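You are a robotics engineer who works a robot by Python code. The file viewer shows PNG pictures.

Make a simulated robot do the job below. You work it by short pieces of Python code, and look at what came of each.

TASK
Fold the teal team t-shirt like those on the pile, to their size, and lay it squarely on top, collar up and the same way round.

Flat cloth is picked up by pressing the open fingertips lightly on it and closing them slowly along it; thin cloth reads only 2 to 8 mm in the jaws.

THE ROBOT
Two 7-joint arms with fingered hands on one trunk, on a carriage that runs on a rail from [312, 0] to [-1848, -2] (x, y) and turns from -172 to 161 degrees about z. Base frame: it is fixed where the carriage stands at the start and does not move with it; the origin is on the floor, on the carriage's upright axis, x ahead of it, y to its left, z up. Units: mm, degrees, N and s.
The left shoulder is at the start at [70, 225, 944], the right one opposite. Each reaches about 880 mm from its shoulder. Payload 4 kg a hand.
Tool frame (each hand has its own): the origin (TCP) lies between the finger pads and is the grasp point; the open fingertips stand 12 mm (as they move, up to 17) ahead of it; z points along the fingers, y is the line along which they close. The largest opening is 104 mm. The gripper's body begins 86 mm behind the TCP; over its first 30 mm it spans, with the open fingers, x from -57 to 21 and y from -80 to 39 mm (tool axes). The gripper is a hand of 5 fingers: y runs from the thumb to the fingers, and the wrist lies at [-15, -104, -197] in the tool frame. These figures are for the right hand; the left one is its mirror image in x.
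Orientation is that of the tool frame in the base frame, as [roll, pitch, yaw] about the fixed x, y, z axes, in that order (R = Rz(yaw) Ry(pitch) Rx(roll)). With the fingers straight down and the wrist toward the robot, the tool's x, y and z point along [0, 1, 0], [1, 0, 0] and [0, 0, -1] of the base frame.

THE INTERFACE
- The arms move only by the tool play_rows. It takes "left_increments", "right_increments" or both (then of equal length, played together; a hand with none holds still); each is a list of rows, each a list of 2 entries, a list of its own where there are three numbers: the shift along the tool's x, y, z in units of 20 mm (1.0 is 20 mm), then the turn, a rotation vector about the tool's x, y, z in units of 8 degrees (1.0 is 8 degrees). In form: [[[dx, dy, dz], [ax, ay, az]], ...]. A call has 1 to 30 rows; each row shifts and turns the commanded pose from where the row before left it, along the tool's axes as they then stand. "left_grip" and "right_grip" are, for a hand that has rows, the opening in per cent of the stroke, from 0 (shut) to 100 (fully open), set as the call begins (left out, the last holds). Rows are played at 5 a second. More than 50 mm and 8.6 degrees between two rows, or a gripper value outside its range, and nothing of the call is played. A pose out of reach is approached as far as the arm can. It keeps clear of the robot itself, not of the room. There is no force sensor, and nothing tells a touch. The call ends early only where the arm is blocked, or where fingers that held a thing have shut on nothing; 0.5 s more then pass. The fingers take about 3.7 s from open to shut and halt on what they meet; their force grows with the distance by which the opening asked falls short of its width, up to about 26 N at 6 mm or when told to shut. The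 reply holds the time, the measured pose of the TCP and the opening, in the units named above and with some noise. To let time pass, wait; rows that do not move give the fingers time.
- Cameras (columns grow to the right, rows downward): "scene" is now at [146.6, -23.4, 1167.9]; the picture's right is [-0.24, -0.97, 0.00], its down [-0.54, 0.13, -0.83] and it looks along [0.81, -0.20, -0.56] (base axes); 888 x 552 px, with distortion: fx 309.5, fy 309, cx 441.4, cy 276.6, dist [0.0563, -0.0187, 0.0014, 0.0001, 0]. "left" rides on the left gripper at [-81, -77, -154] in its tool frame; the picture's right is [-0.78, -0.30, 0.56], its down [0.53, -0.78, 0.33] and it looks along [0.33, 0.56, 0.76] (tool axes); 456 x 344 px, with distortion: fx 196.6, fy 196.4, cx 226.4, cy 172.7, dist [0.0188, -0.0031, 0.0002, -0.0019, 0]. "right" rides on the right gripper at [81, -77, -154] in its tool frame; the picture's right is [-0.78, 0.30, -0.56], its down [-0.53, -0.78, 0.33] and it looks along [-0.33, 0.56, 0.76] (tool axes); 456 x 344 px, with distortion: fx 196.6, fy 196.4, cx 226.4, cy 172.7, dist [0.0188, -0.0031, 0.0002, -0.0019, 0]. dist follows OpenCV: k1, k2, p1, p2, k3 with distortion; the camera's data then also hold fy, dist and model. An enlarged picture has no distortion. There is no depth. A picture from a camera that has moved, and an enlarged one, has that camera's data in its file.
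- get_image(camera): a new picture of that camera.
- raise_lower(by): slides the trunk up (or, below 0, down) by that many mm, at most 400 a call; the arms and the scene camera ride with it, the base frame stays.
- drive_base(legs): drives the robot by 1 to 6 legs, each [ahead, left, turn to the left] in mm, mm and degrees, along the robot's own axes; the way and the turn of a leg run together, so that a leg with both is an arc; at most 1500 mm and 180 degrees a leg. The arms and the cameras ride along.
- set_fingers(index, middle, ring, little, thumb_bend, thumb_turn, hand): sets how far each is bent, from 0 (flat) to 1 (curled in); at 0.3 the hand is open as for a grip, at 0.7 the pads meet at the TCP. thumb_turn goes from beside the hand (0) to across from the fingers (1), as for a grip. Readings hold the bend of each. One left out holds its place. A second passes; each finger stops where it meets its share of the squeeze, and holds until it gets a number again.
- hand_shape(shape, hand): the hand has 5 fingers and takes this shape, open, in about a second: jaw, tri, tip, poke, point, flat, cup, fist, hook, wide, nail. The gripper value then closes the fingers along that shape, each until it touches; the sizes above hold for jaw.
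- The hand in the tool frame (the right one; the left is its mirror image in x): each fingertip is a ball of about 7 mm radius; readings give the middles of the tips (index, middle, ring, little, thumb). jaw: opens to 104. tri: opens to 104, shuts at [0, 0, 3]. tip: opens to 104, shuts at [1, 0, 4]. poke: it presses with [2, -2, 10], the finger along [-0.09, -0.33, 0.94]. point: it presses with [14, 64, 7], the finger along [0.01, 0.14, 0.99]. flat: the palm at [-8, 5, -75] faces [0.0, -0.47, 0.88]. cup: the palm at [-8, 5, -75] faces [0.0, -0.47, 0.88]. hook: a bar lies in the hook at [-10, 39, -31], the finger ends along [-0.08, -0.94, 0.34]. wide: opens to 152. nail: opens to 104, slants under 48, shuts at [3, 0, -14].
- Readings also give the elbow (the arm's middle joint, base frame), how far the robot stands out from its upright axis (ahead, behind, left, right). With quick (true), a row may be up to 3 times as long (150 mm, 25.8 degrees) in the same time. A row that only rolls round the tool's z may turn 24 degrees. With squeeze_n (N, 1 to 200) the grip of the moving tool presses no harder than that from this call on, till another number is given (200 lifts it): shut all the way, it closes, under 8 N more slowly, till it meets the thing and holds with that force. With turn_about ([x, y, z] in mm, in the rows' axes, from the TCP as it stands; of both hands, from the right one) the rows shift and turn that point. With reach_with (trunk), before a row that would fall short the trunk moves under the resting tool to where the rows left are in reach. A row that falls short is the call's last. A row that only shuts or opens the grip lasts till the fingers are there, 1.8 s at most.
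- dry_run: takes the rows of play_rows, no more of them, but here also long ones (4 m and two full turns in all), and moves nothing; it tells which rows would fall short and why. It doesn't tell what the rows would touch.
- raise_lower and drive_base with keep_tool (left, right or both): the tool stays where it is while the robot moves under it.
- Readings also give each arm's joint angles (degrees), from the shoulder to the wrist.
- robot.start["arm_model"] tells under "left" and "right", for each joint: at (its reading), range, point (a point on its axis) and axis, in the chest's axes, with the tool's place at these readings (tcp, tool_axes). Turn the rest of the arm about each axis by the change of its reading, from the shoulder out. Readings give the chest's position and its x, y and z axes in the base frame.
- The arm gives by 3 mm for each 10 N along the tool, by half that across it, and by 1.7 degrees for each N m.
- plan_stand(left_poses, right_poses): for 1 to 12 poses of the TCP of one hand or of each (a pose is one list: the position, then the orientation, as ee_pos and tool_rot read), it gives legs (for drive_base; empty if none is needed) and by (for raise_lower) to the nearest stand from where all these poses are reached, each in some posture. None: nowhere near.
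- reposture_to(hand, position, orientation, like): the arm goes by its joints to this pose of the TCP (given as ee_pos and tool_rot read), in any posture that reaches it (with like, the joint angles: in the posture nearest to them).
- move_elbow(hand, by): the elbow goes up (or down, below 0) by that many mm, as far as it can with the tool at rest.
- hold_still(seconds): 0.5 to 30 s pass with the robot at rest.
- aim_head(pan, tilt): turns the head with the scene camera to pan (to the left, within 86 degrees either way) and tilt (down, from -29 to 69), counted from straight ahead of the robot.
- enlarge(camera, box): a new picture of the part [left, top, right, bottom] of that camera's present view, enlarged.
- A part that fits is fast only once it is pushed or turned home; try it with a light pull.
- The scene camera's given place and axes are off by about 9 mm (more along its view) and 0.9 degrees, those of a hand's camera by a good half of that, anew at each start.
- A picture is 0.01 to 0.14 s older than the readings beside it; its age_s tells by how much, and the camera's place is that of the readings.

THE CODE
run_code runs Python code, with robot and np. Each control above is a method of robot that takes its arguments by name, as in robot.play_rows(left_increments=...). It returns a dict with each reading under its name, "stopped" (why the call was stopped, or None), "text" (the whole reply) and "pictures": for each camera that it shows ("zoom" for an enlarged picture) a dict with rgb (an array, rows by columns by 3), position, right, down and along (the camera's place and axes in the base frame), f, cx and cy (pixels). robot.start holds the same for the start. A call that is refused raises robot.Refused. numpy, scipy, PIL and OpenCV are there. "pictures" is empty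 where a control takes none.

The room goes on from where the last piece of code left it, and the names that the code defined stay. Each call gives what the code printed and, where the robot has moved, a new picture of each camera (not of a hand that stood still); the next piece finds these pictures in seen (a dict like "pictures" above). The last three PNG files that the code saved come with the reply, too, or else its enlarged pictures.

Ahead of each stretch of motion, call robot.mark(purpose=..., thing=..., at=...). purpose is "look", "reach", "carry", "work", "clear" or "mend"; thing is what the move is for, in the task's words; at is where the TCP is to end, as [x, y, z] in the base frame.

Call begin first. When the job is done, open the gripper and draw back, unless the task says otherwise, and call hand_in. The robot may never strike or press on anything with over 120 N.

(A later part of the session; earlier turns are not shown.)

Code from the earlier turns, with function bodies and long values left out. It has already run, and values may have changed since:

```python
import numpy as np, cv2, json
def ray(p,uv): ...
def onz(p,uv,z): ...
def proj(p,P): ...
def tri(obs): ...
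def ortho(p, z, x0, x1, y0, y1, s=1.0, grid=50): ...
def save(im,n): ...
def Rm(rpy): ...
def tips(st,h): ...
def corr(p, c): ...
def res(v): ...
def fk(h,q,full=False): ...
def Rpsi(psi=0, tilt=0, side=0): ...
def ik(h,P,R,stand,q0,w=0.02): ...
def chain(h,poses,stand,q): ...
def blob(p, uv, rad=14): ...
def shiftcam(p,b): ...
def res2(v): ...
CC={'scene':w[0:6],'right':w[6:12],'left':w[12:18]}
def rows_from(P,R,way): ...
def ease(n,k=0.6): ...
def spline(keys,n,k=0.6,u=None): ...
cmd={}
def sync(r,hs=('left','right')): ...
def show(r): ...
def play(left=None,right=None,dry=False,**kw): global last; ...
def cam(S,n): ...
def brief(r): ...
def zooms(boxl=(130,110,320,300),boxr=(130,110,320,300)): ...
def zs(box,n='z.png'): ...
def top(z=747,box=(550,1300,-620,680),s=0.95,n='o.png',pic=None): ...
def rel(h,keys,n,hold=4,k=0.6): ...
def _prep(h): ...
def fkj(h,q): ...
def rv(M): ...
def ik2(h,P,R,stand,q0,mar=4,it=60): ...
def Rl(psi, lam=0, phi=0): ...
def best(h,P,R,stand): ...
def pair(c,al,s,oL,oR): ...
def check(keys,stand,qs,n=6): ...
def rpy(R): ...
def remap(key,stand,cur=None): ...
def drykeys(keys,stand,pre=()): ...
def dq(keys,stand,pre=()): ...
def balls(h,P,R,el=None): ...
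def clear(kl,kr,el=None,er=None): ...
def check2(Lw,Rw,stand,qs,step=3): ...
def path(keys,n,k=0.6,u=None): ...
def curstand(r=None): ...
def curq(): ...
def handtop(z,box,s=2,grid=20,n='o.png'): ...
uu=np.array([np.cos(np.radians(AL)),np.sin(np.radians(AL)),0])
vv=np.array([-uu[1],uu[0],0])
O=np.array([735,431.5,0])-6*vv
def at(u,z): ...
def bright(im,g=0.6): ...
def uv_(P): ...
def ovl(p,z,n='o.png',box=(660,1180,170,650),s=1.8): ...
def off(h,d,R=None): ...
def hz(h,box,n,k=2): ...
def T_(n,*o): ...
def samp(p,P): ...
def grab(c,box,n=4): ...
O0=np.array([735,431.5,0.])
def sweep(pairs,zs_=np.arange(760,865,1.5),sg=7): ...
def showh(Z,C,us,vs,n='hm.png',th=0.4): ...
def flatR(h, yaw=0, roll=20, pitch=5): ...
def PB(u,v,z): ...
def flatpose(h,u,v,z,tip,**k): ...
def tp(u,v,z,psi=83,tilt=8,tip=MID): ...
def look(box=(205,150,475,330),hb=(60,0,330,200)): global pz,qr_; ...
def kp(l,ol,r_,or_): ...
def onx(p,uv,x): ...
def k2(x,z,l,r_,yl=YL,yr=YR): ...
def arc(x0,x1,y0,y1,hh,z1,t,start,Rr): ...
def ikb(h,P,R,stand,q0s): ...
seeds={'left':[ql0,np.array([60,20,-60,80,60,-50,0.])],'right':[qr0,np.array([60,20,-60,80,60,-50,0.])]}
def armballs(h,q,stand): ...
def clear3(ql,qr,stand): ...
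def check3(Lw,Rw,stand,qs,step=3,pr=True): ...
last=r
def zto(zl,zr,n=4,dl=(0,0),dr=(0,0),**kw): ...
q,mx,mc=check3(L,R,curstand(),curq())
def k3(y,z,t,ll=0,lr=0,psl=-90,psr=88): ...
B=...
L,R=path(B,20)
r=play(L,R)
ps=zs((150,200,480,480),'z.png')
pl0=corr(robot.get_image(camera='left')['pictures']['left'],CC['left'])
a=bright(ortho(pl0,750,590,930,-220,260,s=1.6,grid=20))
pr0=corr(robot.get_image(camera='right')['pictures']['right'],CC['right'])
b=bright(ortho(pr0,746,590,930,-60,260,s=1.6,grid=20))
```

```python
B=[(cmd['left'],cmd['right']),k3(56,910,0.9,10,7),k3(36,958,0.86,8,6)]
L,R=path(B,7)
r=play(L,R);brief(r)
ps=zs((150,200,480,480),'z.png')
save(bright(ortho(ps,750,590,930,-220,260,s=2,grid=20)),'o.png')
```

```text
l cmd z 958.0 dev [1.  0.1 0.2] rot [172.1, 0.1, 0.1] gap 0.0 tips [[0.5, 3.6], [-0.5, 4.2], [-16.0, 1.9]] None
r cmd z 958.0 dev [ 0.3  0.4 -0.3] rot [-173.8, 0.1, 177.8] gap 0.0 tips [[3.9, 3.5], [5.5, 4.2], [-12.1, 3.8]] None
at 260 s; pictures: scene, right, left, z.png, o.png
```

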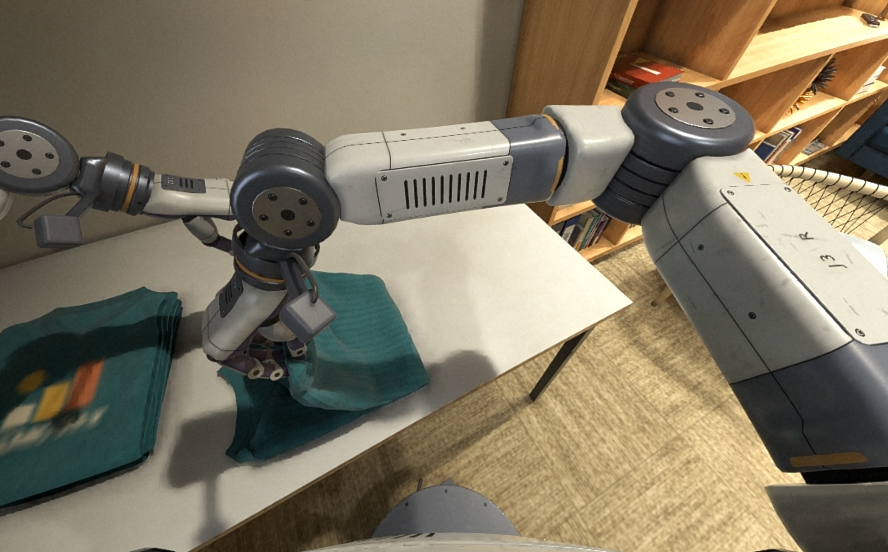

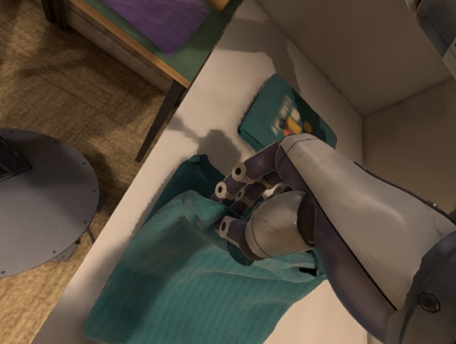

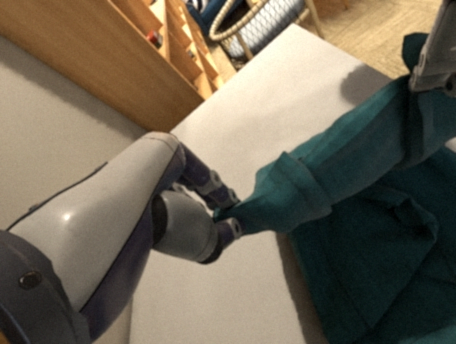

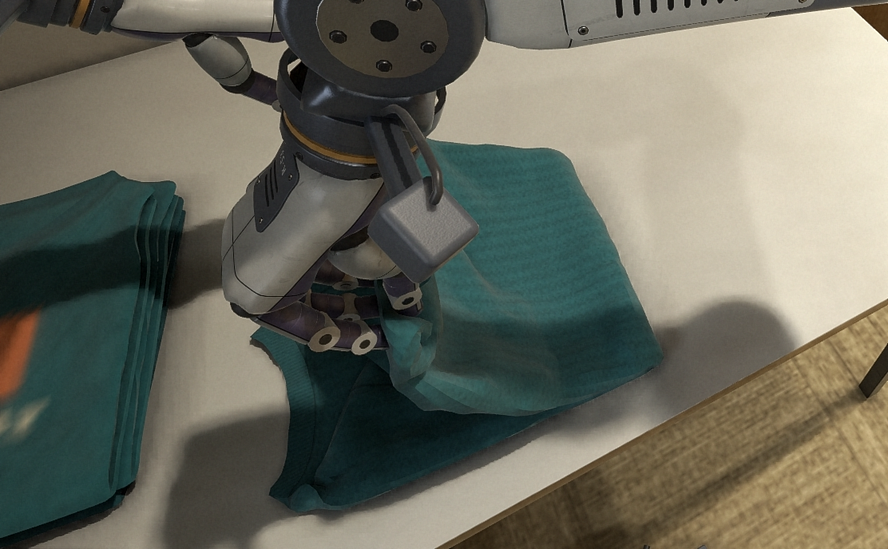

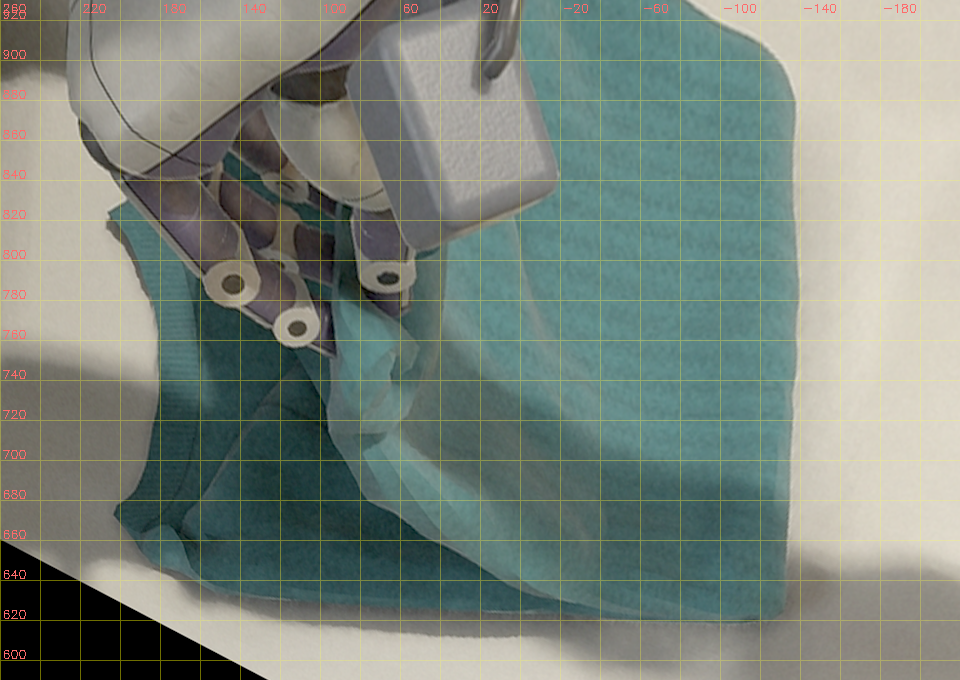

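```python
B=[(cmd['left'],cmd['right']),k3(76,888,0.92,10,7),k3(106,832,0.97,13,8),k3(127,793,1,15,8),k3(136,776,1,15,8)]
L,R=path(B,12)
q,mx,mc=check3(L,R,curstand(),curq(),step=4);print(mx,mc)
if mx<1:
    r=play(L,R);brief(r)
    zooms((100,80,380,340),(100,80,380,340))
    ps=zs((150,200,480,480),'z.png')
    save(bright(ortho(ps,755,590,930,-220,260,s=2,grid=20)),'o.png')
```

```text
0 [861.  43. 950.] [659.  39. 950.] e 0 0 clear 75 0 13 [ 74.  82. -71. 112. 117. -56. -40.] [ 94.  -4. -87. 102. 101. -61. -12.] [ 687.  433. 1110.] [ 582. -353. 1148.]
4 [862.  78. 887.] [660.  74. 887.] e 0 0 clear 76 0 13 [ 66.  87. -76. 111. 123. -48. -56.] [ 90. -10. -94.  97.  94. -56. -10.] [ 663.  450. 1112.] [ 594. -316. 1120.]
8 [863. 119. 812.] [661. 115. 812.] e 0 0 clear 78 0 13 [ 58.  89. -82. 104. 141. -42. -83.] [  83.  -18. -102.   89.   88.  -51.  -10.] [ 654.  456. 1110.] [ 601. -268. 1081.]
11 [863. 138. 776.] [661. 134. 776.] e 0 0 clear 78 0 13 [ 54.  88. -85.  99. 149. -41. -95.] [  76.  -21. -104.   84.   83.  -52.  -11.] [ 657.  453. 1104.] [ 596. -248. 1044.]
0.03903685011716057 75.47696332271195
l cmd z 776.0 dev [ 0.4 -0.1  0.3] rot [165.4, 0.1, 0.0] gap 0.0 tips [[0.5, 3.6], [-0.5, 4.2], [-16.0, 1.9]] None
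r cmd z 776.0 dev [-0.2  0.6  0.4] rot [-172.2, 0.3, 177.9] gap 0.0 tips [[3.9, 3.5], [5.5, 4.2], [-12.1, 3.8]] None
at 266 s; pictures: scene, right, left, h.png, z.png, o.png
```

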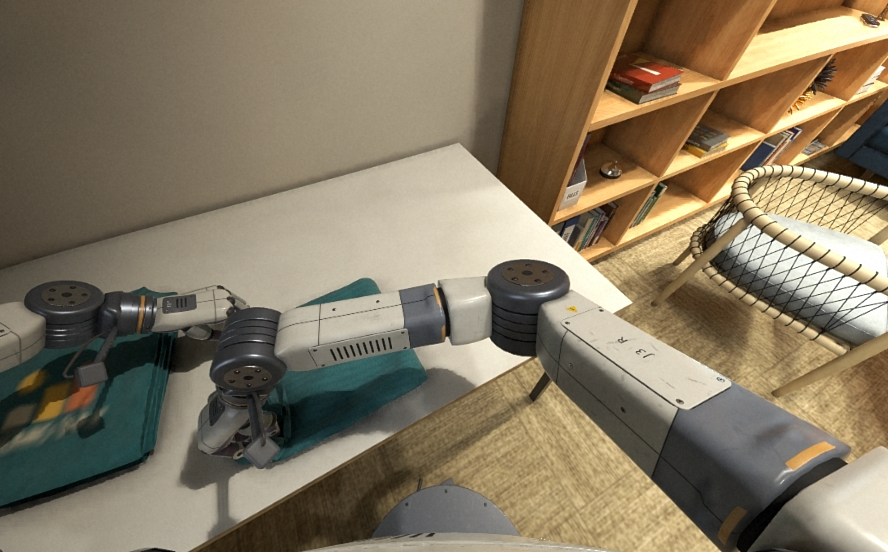

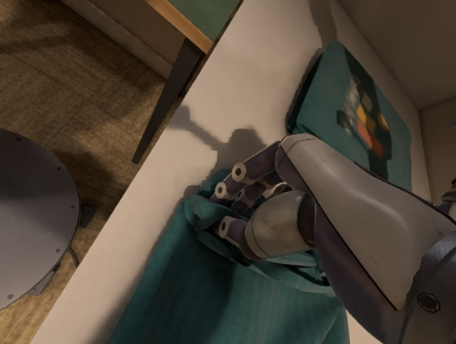

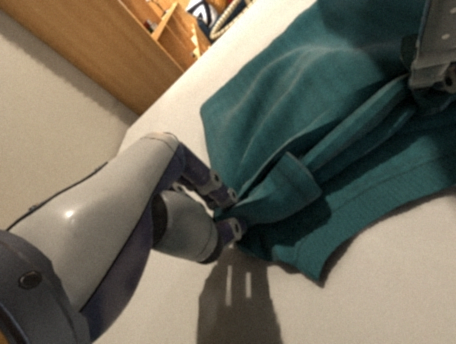

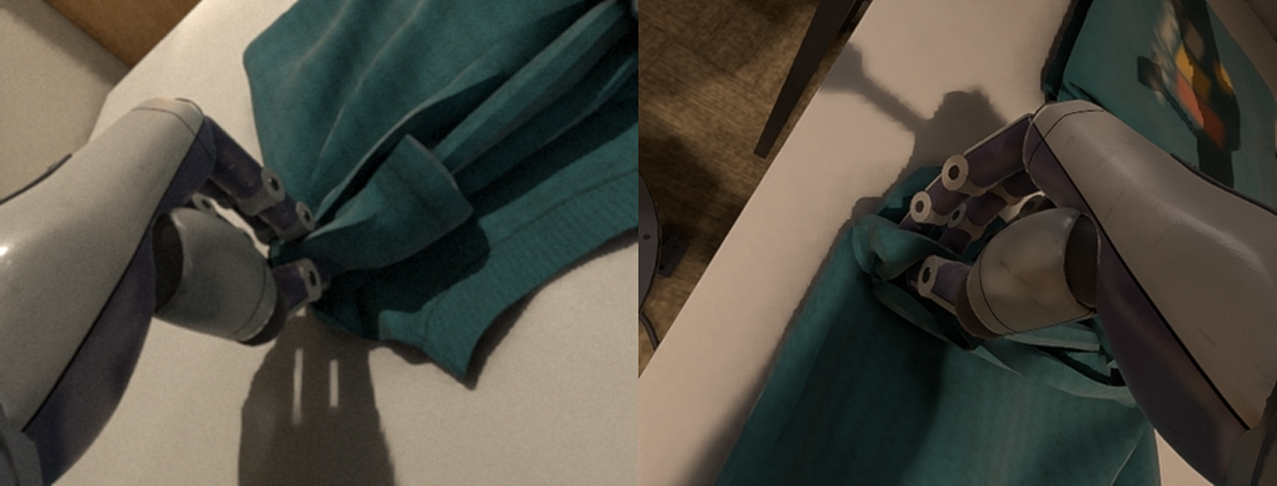

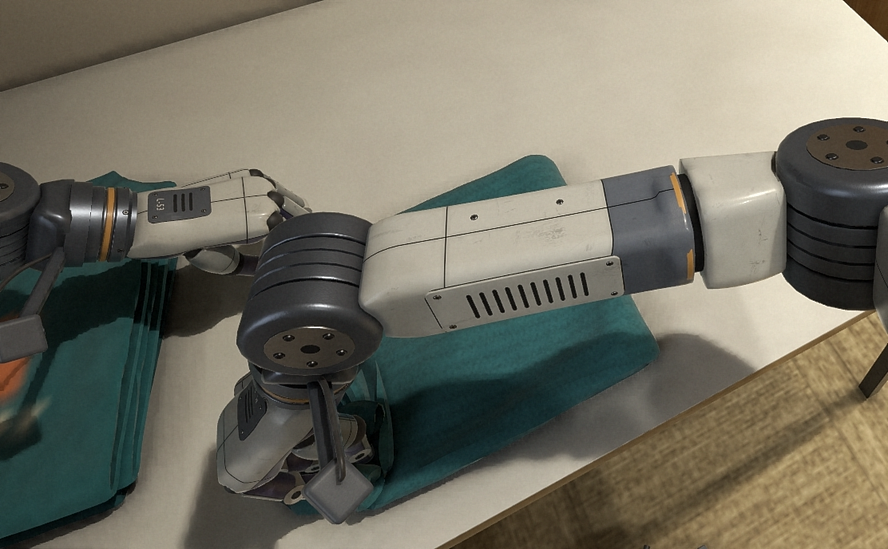

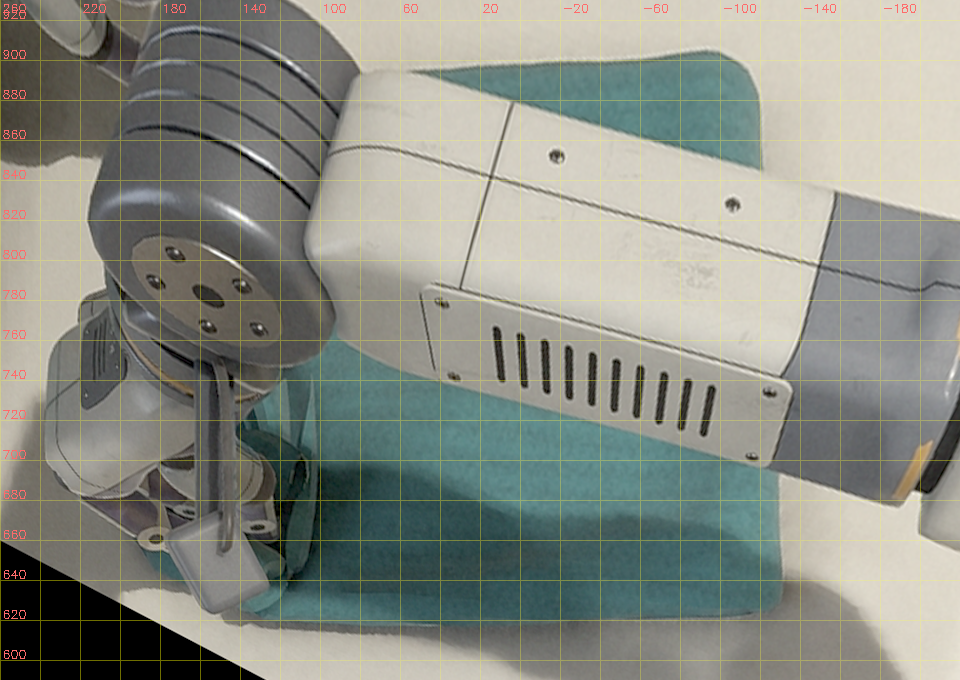

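```python
B=[(cmd['left'],cmd['right']),k3(148,773,1,12,5),k3(175,771,1,6,-2),k3(200,773,1,0,-10)]
L,R=path(B,12,k=0.6,u=[0,0.36,0.7,1])
q,mx,mc=check3(L,R,curstand(),curq(),step=4);print(mx,mc)
d=play(L,R,dry=True)
if mx<1 and 'every row' in d['text']:
    r=play(L,R,left_grip=30,right_grip=30);brief(r)
    zooms((100,80,380,340),(100,80,380,340))
    ps=zs((150,200,480,480),'z.png')
```

```text
0 [863. 139. 776.] [661. 135. 776.] e 0 0 clear 78 0 13 [ 55.  88. -87.  99. 148. -41. -94.] [ 64. -19. -94.  84.  72. -63. -14.] [ 657.  453. 1105.] [ 575. -249.  984.]
4 [863. 152. 773.] [661. 148. 773.] e 0 0 clear 78 0 13 [ 56.  89. -87.  99. 144. -41. -91.] [ 62. -19. -94.  83.  72. -60. -15.] [ 654.  455. 1108.] [ 571. -246.  976.]
8 [863. 186. 771.] [661. 182. 771.] e 0 0 clear 79 0 13 [ 57.  91. -86. 100. 133. -44. -82.] [ 58. -19. -93.  81.  72. -53. -20.] [ 645.  461. 1116.] [ 560. -240.  953.]
11 [863. 202. 773.] [661. 198. 773.] e 0 0 clear 80 0 13 [ 57.  92. -85. 100. 127. -46. -78.] [ 55. -19. -92.  80.  73. -49. -23.] [ 641.  463. 1119.] [ 553. -237.  942.]
0.09932834165041374 78.37204810411023
right hand would fall short: row 7, 8 (row 7: the arm would meet the robot's body; short by 10.0 mm and 2.0 degrees; the last pose is in reach with the trunk moved by -50.0 mm; with reach_with the robot looks for a place from which the rows are in reach)
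left fingertips at the last pose, as now bent (base frame): [[857.0, 201.0, 769.0], [872.0, 203.0, 769.0], [890.0, 202.0, 773.0], [906.0, 200.0, 786.0], [863.0, 218.0, 771.0]]
right fingertips at the last pose, as now bent (base frame): [[649.0, 204.0, 771.0], [673.0, 205.0, 769.0], [689.0, 200.0, 772.0], [704.0, 197.0, 785.0], [661.0, 188.0, 768.0]]
at 270 s; pictures: scene
```

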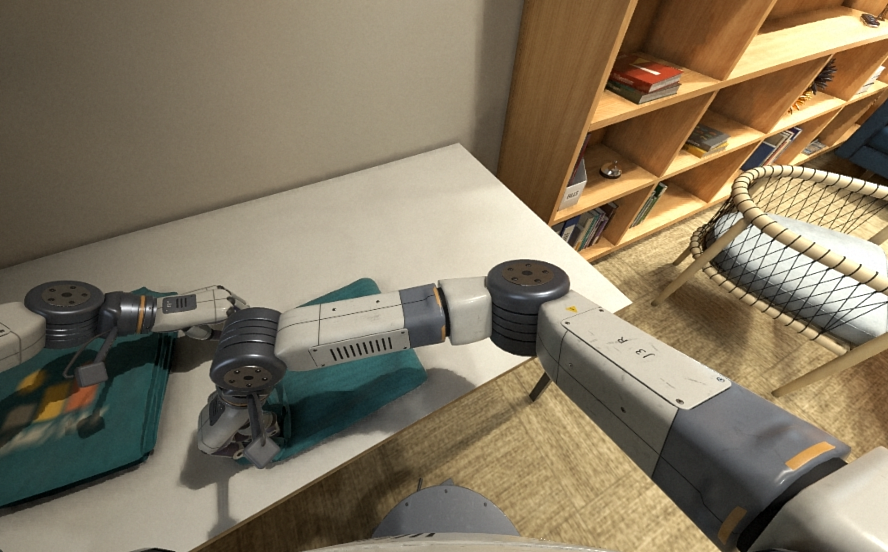

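```python
B=[(cmd['left'],cmd['right']),k3(148,773,1,12,3),k3(175,771,1,6,-8),k3(200,773,1,0,-17)]
L,R=path(B,12,k=0.6,u=[0,0.36,0.7,1])
d=play(L,R,dry=True)
if 'every row' in d['text']:
    r=play(L,R,left_grip=30,right_grip=30);brief(r)
    zooms((100,80,380,340),(100,80,380,340))
    ps=zs((150,200,480,480),'z.png')
```

```text
every row is in reach
left fingertips at the last pose, as now bent (base frame): [[857.0, 201.0, 769.0], [872.0, 203.0, 769.0], [890.0, 202.0, 773.0], [906.0, 200.0, 786.0], [863.0, 218.0, 771.0]]
right fingertips at the last pose, as now bent (base frame): [[649.0, 204.0, 771.0], [673.0, 206.0, 770.0], [689.0, 200.0, 772.0], [704.0, 196.0, 785.0], [661.0, 188.0, 767.0]]
l cmd z 773.0 dev [ 0.6 -0.2 -0.3] rot [-179.9, -0.1, 0.0] gap 31.2 tips [[22.4, 4.0], [22.8, 4.5], [-23.6, 2.7]] None
r cmd z 773.0 dev [0.4 0.2 0.3] rot [163.0, -0.7, 178.2] gap 30.0 tips [[21.9, 4.1], [22.9, 4.4], [-24.2, 2.8]] None
at 279 s; pictures: scene, right, left, h.png, z.png
```

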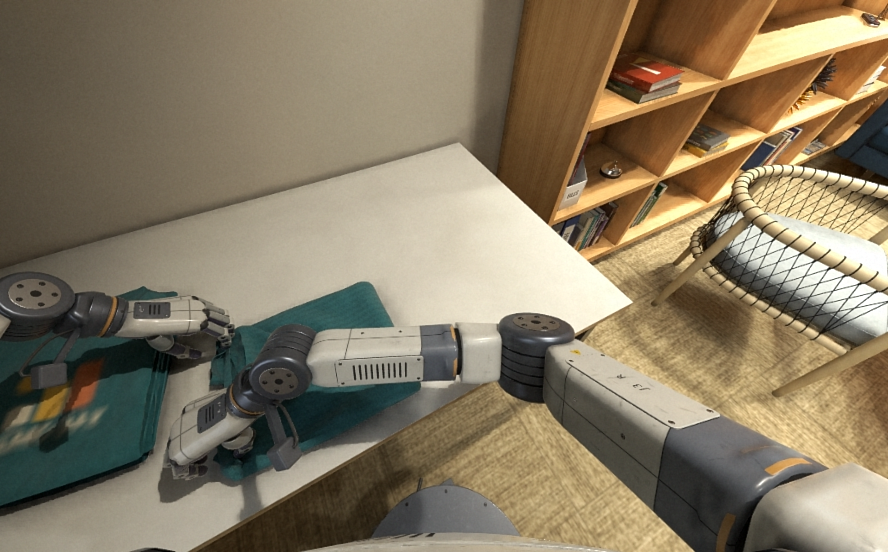

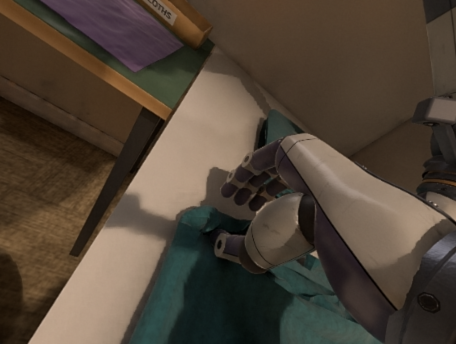

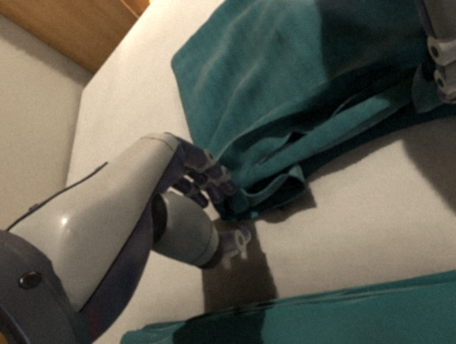

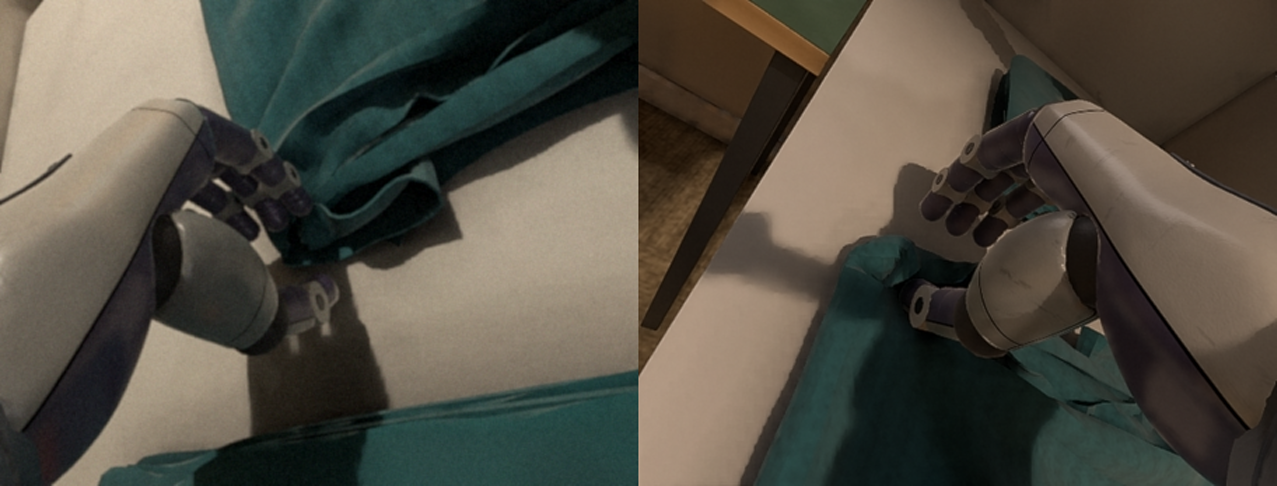

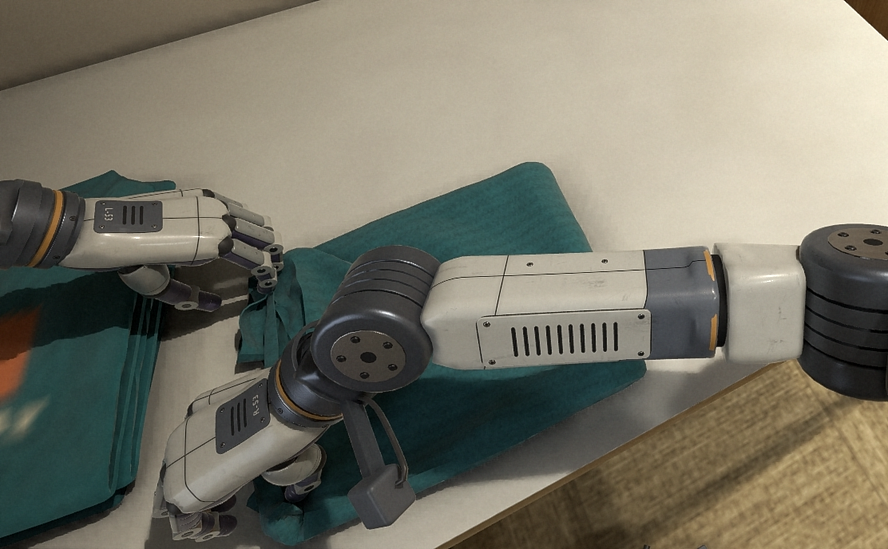

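```python
print(cmd['left'][0],cmd['right'][0],curstand())
robot.mark(purpose='clear',thing='folded teal t-shirt',at=[700,-10,910])
B=[(cmd['left'],cmd['right']),kp((864,204,815),(-90,0,0),(662,193,815),(86,-15,-90)),kp((885,215,880),(-85,0,0),(675,110,890),(60,-8,-90)),kp((900,220,900),(-80,0,0),(700,-10,910),(20,0,0))]
L,R=path(B,15)
q,mx,mc=check3(L,R,curstand(),curq(),step=4);print(mx,mc)
d=play(L,R,dry=True)
if 'every row' in d['text'] and mc>20:
    r=play(L,R,left_grip=42,right_grip=42);brief(r)
    ps=zs((150,240,480,500),'z.png')
    save(bright(ortho(ps,755,590,930,-180,280,s=2,grid=20)),'o.png')
```

```text
[863. 202. 773.] [661. 198. 773.] (307.6, np.float64(-27.838593520339977), 1121.2)
0 [863. 202. 784.] [661. 198. 783.] e 0 0 clear 85 0 13 [ 57.  93. -83. 101. 127. -47. -76.] [ 51. -16. -89.  83.  74. -46. -27.] [ 637.  465. 1121.] [ 539. -250.  921.]
4 [869. 207. 843.] [665. 175. 847.] e 0 0 clear 83 23 0 [ 61.  97. -78. 104. 125. -54. -69.] [ 58. -14. -85.  94.  63. -54.  -2.] [ 620.  474. 1134.] [ 557. -270.  952.]
8 [888. 216. 885.] [678.  92. 895.] e 0 0 clear 57 23 0 [ 64.  97. -74. 102. 124. -60. -63.] [ 64.  -7. -79. 108.  52. -71.  29.] [ 616.  476. 1137.] [ 560. -319.  976.]
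12 [898. 220. 899.] [694.  15. 909.] e 0 0 clear 71 23 0 [ 65.  97. -72. 101. 123. -60. -60.] [ 66.  -3. -77. 115.  43. -88.  51.] [ 616.  476. 1137.] [ 556. -347.  989.]
14 [900. 220. 900.] [700. -10. 910.] e 0 0 clear 83 23 0 [ 65.  97. -72. 101. 123. -60. -59.] [ 67.  -1. -76. 116.  41. -93.  56.] [ 616.  476. 1137.] [ 554. -354.  991.]
0.0932905414239726 56.685844382471174
every row is in reach
left fingertips at the last pose, as now bent (base frame): [[898.0, 196.0, 896.0], [915.0, 199.0, 896.0], [932.0, 202.0, 900.0], [947.0, 203.0, 912.0], [896.0, 244.0, 897.0]]
right fingertips at the last pose, as now bent (base frame): [[719.0, 4.0, 906.0], [726.0, -12.0, 906.0], [732.0, -28.0, 910.0], [739.0, -41.0, 922.0], [679.0, -17.0, 907.0]]
l cmd z 900.0 dev [ 0.7 -0.2 -0.8] rot [-179.9, 0.2, 10.1] gap 41.6 tips [[29.4, 3.8], [29.3, 3.2], [-28.5, 3.1]] None
r cmd z 910.0 dev [0.4 0.4 0.2] rot [180.0, -0.3, 109.8] gap 42.8 tips [[28.0, 5.0], [28.8, 3.8], [-30.2, 3.5]] None
at 284 s; pictures: scene, right, left, z.png, o.png
```

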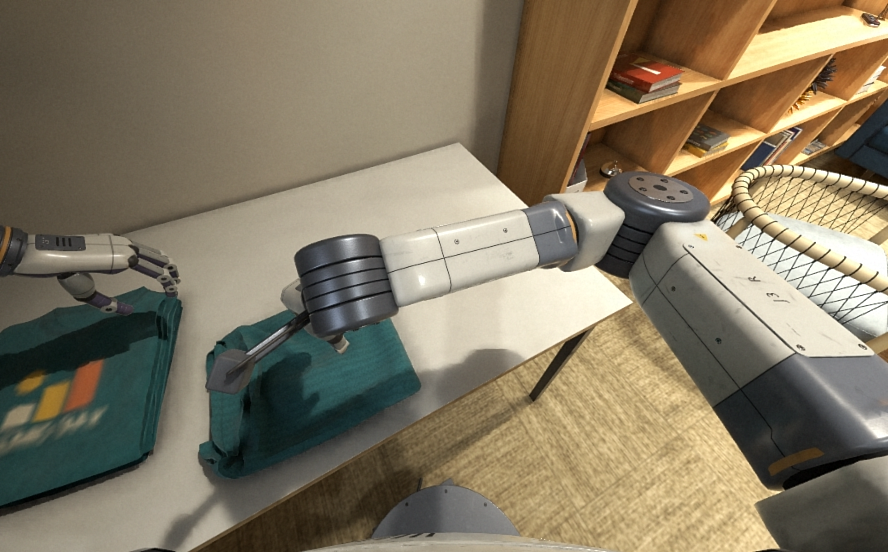

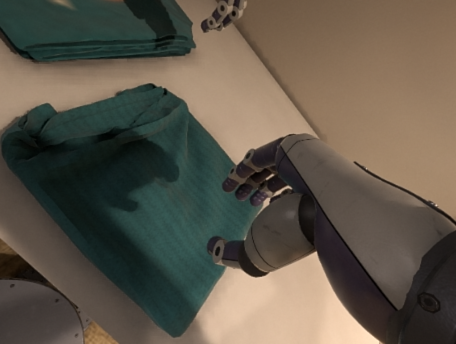

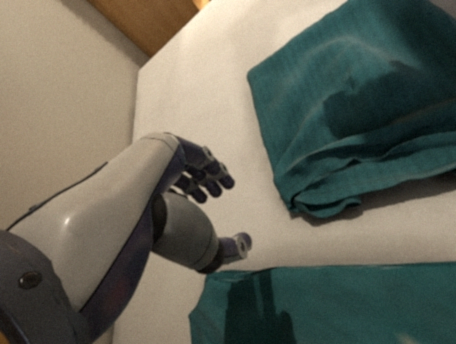

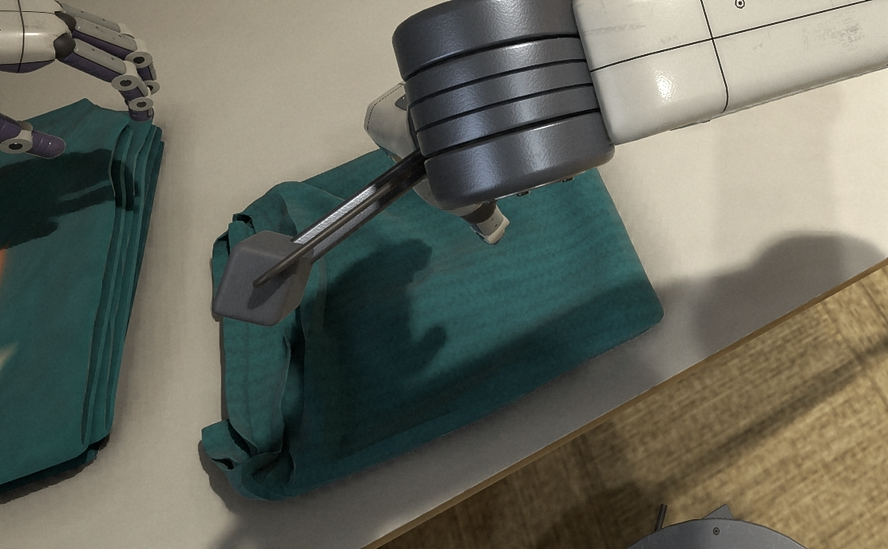

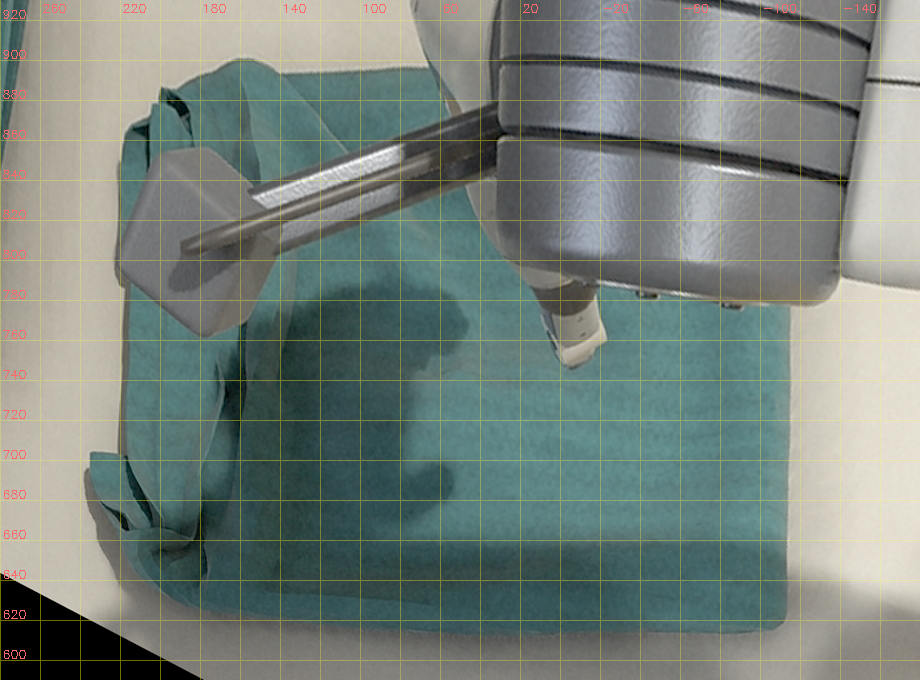

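```python
def hz2(h,box,n,k=1.0,N=6):
    ims=[]
    for i in range(N):
        p=robot.enlarge(camera=h,box=list(box))['pictures']['zoom'];ims.append(p['rgb'].astype(np.float32))
    q=dict(corr(p,CC[h]));m=np.mean(ims,0).astype(np.uint8)
    q['rgb']=cv2.resize(m,None,fx=k,fy=k,interpolation=cv2.INTER_CUBIC);q['f']=p['f']*k;q['cx']=(p['cx']+.5)*k-.5;q['cy']=(p['cy']+.5)*k-.5
    if n:save(bright(q['rgb']),n)
    return q
pl=hz2('left',(260,100,456,240),'hl.png',k=2.2)
pr=hz2('right',(0,60,210,200),'hr.png',k=2.2)
ps=zs((180,320,300,490),'z.png')
```

```text
at 284 s; pictures: hl.png, hr.png, z.png
```

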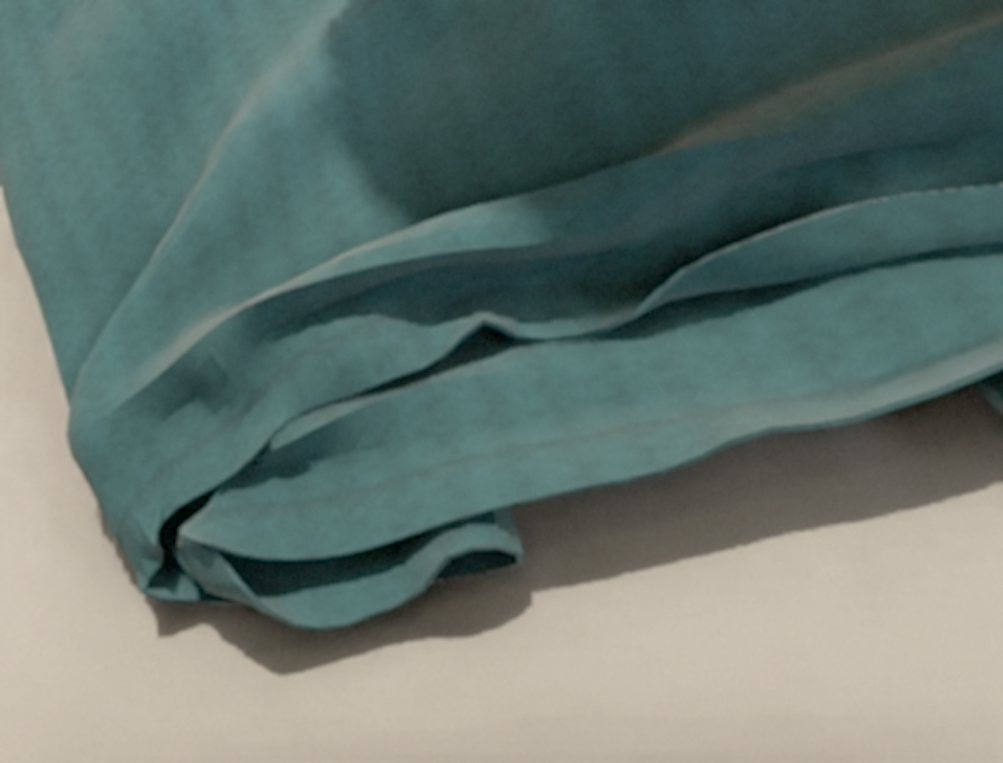

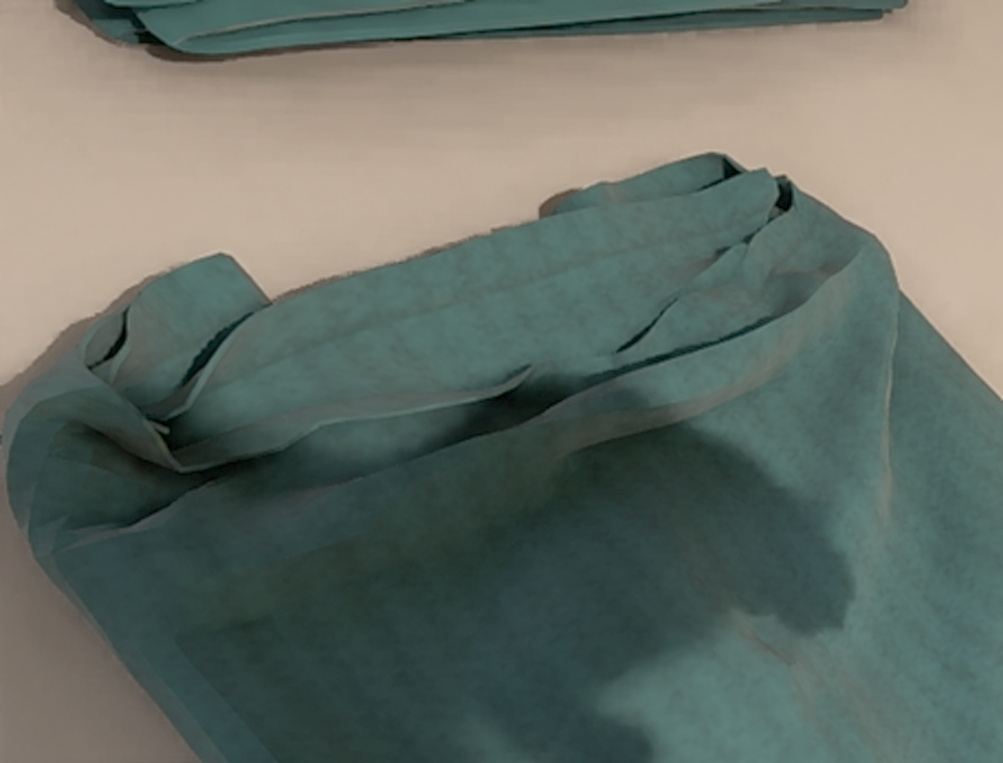

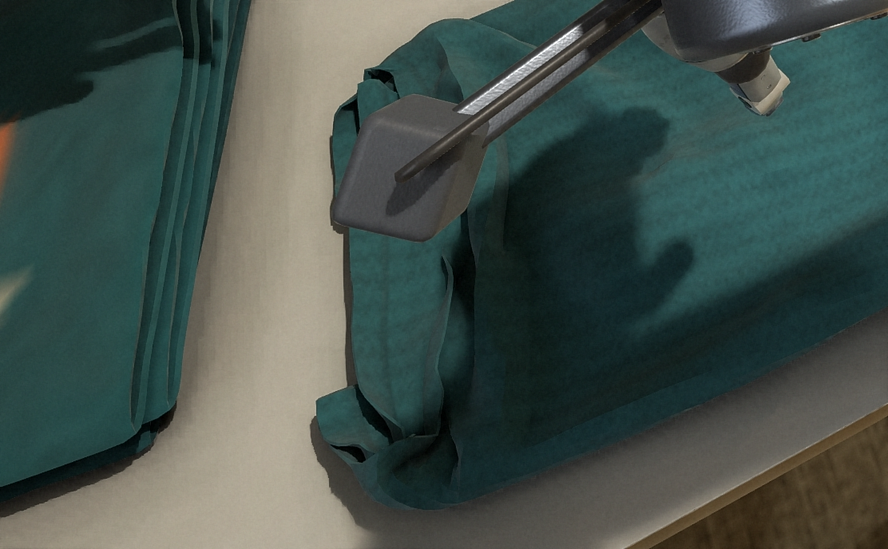

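```python
# where was the far neck point in the left camera's picture before the release?
pc=corr(robot.get_image(camera='left')['pictures']['left'],CC['left'])
P0=np.array(last['left_ee_pos']);R0=Rm(last['left_tool_rot'])
def camat(pc,P0,R0,P,R):
    q=dict(pc);D=R@R0.T;q['position']=np.array(P)+D@(np.array(pc['position'])-P0)
    for k in('right','down','along'):q[k]=D@np.array(pc[k])
    return q
q1=camat(pc,P0,R0,[863.4,137.9,776.3],Rm([165.4,0.1,0]))
print('neck far before release',onz(q1,(322,283),744),'fold far corner',onz(q1,(201,107),762))
print('fold far corner now',onz(pc,(247,72),762))
pl_old,pr_old,ps_old=pl,pr,ps
for st in [(307,hd,zc) for hd in (0,5,10) for zc in (1122,1190)]:
    out=[]
    for pl_,pr_ in ((-90,-30),(-90,-45),(-90,-55),(-105,-45),(-75,-45)):
        ql,e1,_=ikb('left',(852,182,762),Rpsi(pl_,1.2),st,seeds['left']);qr,e2,_=ikb('right',(666,185,762),Rpsi(pr_,1.2),st,seeds['right'])
        out.append((pl_,pr_,int(e1),int(e2),int(clear3(ql,qr,st)[0])))
    print(st,out)
```

```text
neck far before release [[821.70430243 210.35179339 744.        ]] fold far corner [[ 894.32303308 -144.68823658  762.        ]]
fold far corner now [[ 878.22873642 -118.87675306  762.        ]]
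(307, 0, 1122) [(-90, -30, 0, 13, 60), (-90, -45, 0, 28, 32), (-90, -55, 0, 36, 11), (-105, -45, 0, 28, 49), (-75, -45, 0, 28, 18)]
(307, 0, 1190) [(-90, -30, 0, 4, 64), (-90, -45, 0, 22, 37), (-90, -55, 0, 32, 15), (-105, -45, 0, 22, 53), (-75, -45, 0, 22, 25)]
(307, 5, 1122) [(-90, -30, 0, 0, 44), (-90, -45, 0, 13, 30), (-90, -55, 0, 19, 13), (-105, -45, 0, 13, 30), (-75, -45, 0, 13, 25)]
(307, 5, 1190) [(-90, -30, 0, 0, 52), (-90, -45, 0, 8, 35), (-90, -55, 0, 17, 16), (-105, -45, 0, 8, 37), (-75, -45, 0, 8, 30)]
(307, 10, 1122) [(-90, -30, 0, 0, 34), (-90, -45, 0, 0, 19), (-90, -55, 0, 3, 10), (-105, -45, 0, 0, 16), (-75, -45, 0, 0, 15)]
(307, 10, 1190) [(-90, -30, 0, 0, 42), (-90, -45, 0, 0, 26), (-90, -55, 0, 1, 17), (-105, -45, 0, 0, 27), (-75, -45, 0, 0, 23)]
at 284 s; pictures: none, as the robot has not moved
```

```python
print(O0,O,uu,vv)
def minlean(h,P,psi,st):
    for lam in range(0,61,3):
        for phi in ((-7,8) if h=='left' else (-7,10,25)):
            q,e,_=ikb(h,P,Rl(psi,lam,phi),st,seeds[h])
            if e<0.5 and q[3]>24: return lam,phi
    return None
seeds={'left':[np.array([70,20,-70,60,60,-50,0.])],'right':[np.array([70,0,-70,60,60,-50,0.])]}
for st in [(311,hd,zc) for zc in (1030,1122,1190) for hd in (8,12,16,20)]:
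    print(st,'L',[minlean('left',PB(280,92,822),ps_,st) for ps_ in (-22,-7)],'R',[minlean('right',PB(280,-92,822),ps_,st) for ps_ in (20,38)])
```

```text
[735.  431.5   0. ] [734.25839114 425.54600837   0.        ] [ 0.99233194 -0.12360148  0.        ] [0.12360148 0.99233194 0.        ]
(311, 8, 1030) L [(3, -7), (0, -7)] R [(15, 25), (12, 25)]
(311, 12, 1030) L [(9, -7), (0, -7)] R [(6, 25), (6, -7)]
(311, 16, 1030) L [(12, 8), (6, -7)] R [(0, -7), (0, -7)]
(311, 20, 1030) L [(18, 8), (12, -7)] R [(0, -7), (0, -7)]
(311, 8, 1122) L [(6, 8), (0, -7)] R [(21, 25), (15, 25)]
(311, 12, 1122) L [(12, 8), (3, -7)] R [(9, 25), (9, 10)]
(311, 16, 1122) L [(18, 8), (9, 8)] R [(3, -7), (3, -7)]
(311, 20, 1122) L [(24, 8), (15, 8)] R [(0, -7), (0, -7)]
(311, 8, 1190) L [(12, 8), (6, -7)] R [None, (27, 25)]
(311, 12, 1190) L [(18, 8), (9, 8)] R [(18, 25), (15, 25)]
(311, 16, 1190) L [(30, 8), (18, 8)] R [(9, 25), (9, 10)]
(311, 20, 1190) L [None, (27, 8)] R [(3, -7), (3, -7)]
at 284 s; pictures: none, as the robot has not moved
```

```python
st4=(307.6,12,1122)
kP=kp((855,178,765),(-103,0,0),(668,185,765),(-43,0,0))
ql,e1,el=ikb('left',*kP[0],st4,[np.array([70,40,-70,80,90,-50,0.])]);qr,e2,er=ikb('right',*kP[1],st4,[np.array([60,0,-70,100,40,-70,60.])])
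print(ql.round(0),e1,qr.round(0),e2,clear3(ql,qr,st4),el.round(0),er.round(0))
robot.mark(purpose='reach',thing='collar end of the folded teal t-shirt',at=[855,178,765])
r=robot.drive_base(legs=[[0,0,39.8]],keep_tool='both');last=r;sync(r);print(r['stopped'],curstand());show(r)
```

```text
[ 66.  21. -73.  62. 104. -79. -82.] 0.019436745043978014 [  78.  -15. -108.   88.   67. -110.  160.] 0.07235134864626525 (np.float64(-0.07107661403684062), 19, 0) [599. 399. 995.] [ 709.  -36. 1049.]
None (307.6, np.float64(6.107975249726279), 1122.6)
t 289.5 stopped None
left [901.5, 216.2, 900.0] [-179.9, 0.0, 9.8] gap 41.6 dev [0. 0. 0.] q [ 76.  37. -70.  73. 106. -75. -55.]
   tips [[-5.9, 29.4, 3.8], [11.4, 29.3, 3.2], [27.8, 29.2, -1.0], [43.4, 30.6, -12.5], [0.0, -28.5, 3.1]] z [896.1 896.7 900.9 912.4 896.9]
right [700.3, -11.8, 910.3] [-179.8, 0.1, 109.8] gap 42.8 dev [0. 0. 0.] q [ 79.  35. -83. 141.  47. -97.  86.]
   tips [[5.8, 28.0, 5.0], [-10.0, 28.8, 3.8], [-27.5, 29.3, -0.4], [-42.3, 30.3, -11.8], [-0.2, -30.2, 3.5]] z [905.2 906.4 910.6 922.1 906.9]
at 290 s; pictures: scene, left
```

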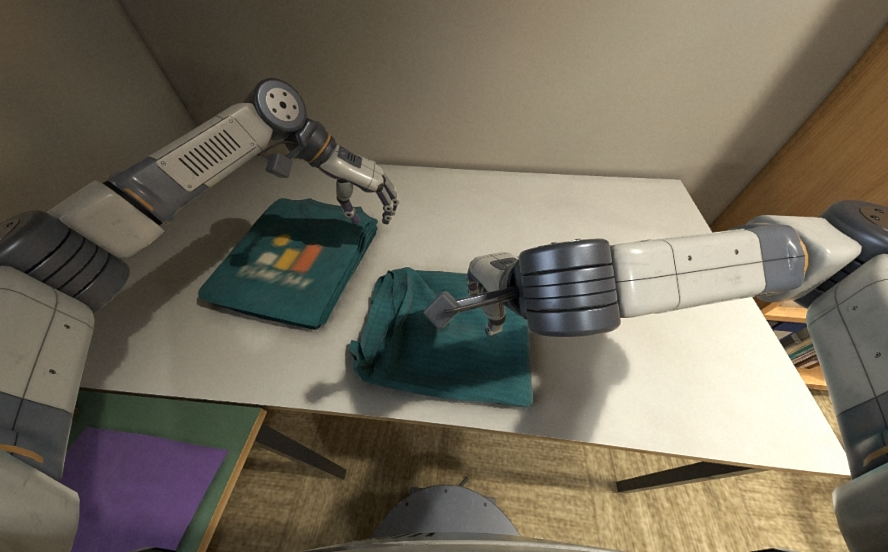

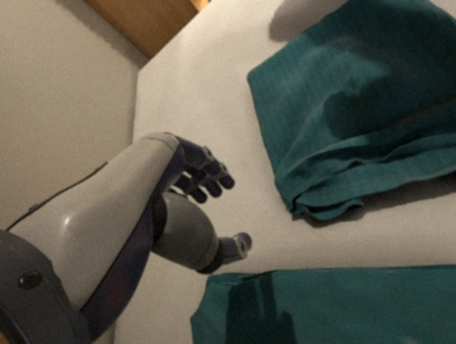

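```python
print(r['text'][:600])
ps=zs((330,250,450,400),'z.png')
box=(590,930,60,280)
a=bright(ortho(ps,760,*box,s=2,grid=20))
ims=[a]
for h in('left','right'):
    pc=corr(robot.get_image(camera=h)['pictures'][h],CC[h]);ims.append(bright(ortho(pc,760,*box,s=2,grid=20)))
save(np.hstack(ims),'o.png')
```

```text
time: 289.5
left_ee_pos: [901.5, 216.2, 900.0]
left_tool_rot: [-179.9, 0.0, 9.8]
left_finger_gap: 41.6
left_shape: jaw
left_bend: [0.53, 0.53, 0.53, 0.53, 0.55, 1.0]
left_fingertips: [[-5.9, 29.4, 3.8], [11.4, 29.3, 3.2], [27.8, 29.2, -1.0], [43.4, 30.6, -12.5], [0.0, -28.5, 3.1]]
left_joint angles: [76.1, 37.2, -70.4, 73.3, 105.9, -75.1, -55.0]
left_elbow: [607.0, 450.0, 1061.0]
right_ee_pos: [700.3, -11.8, 910.3]
right_tool_rot: [-179.8, 0.1, 109.8]
right_finger_gap: 42.8
right_shape: jaw
right_bend: [0.53, 0.53, 0.53, 0.53, 0.53, 1.0]
right_fingertips: [[5.8, 28.0, 5.0], [-10.0, 28.8, 3.8],
at 290 s; pictures: z.png, o.png
```

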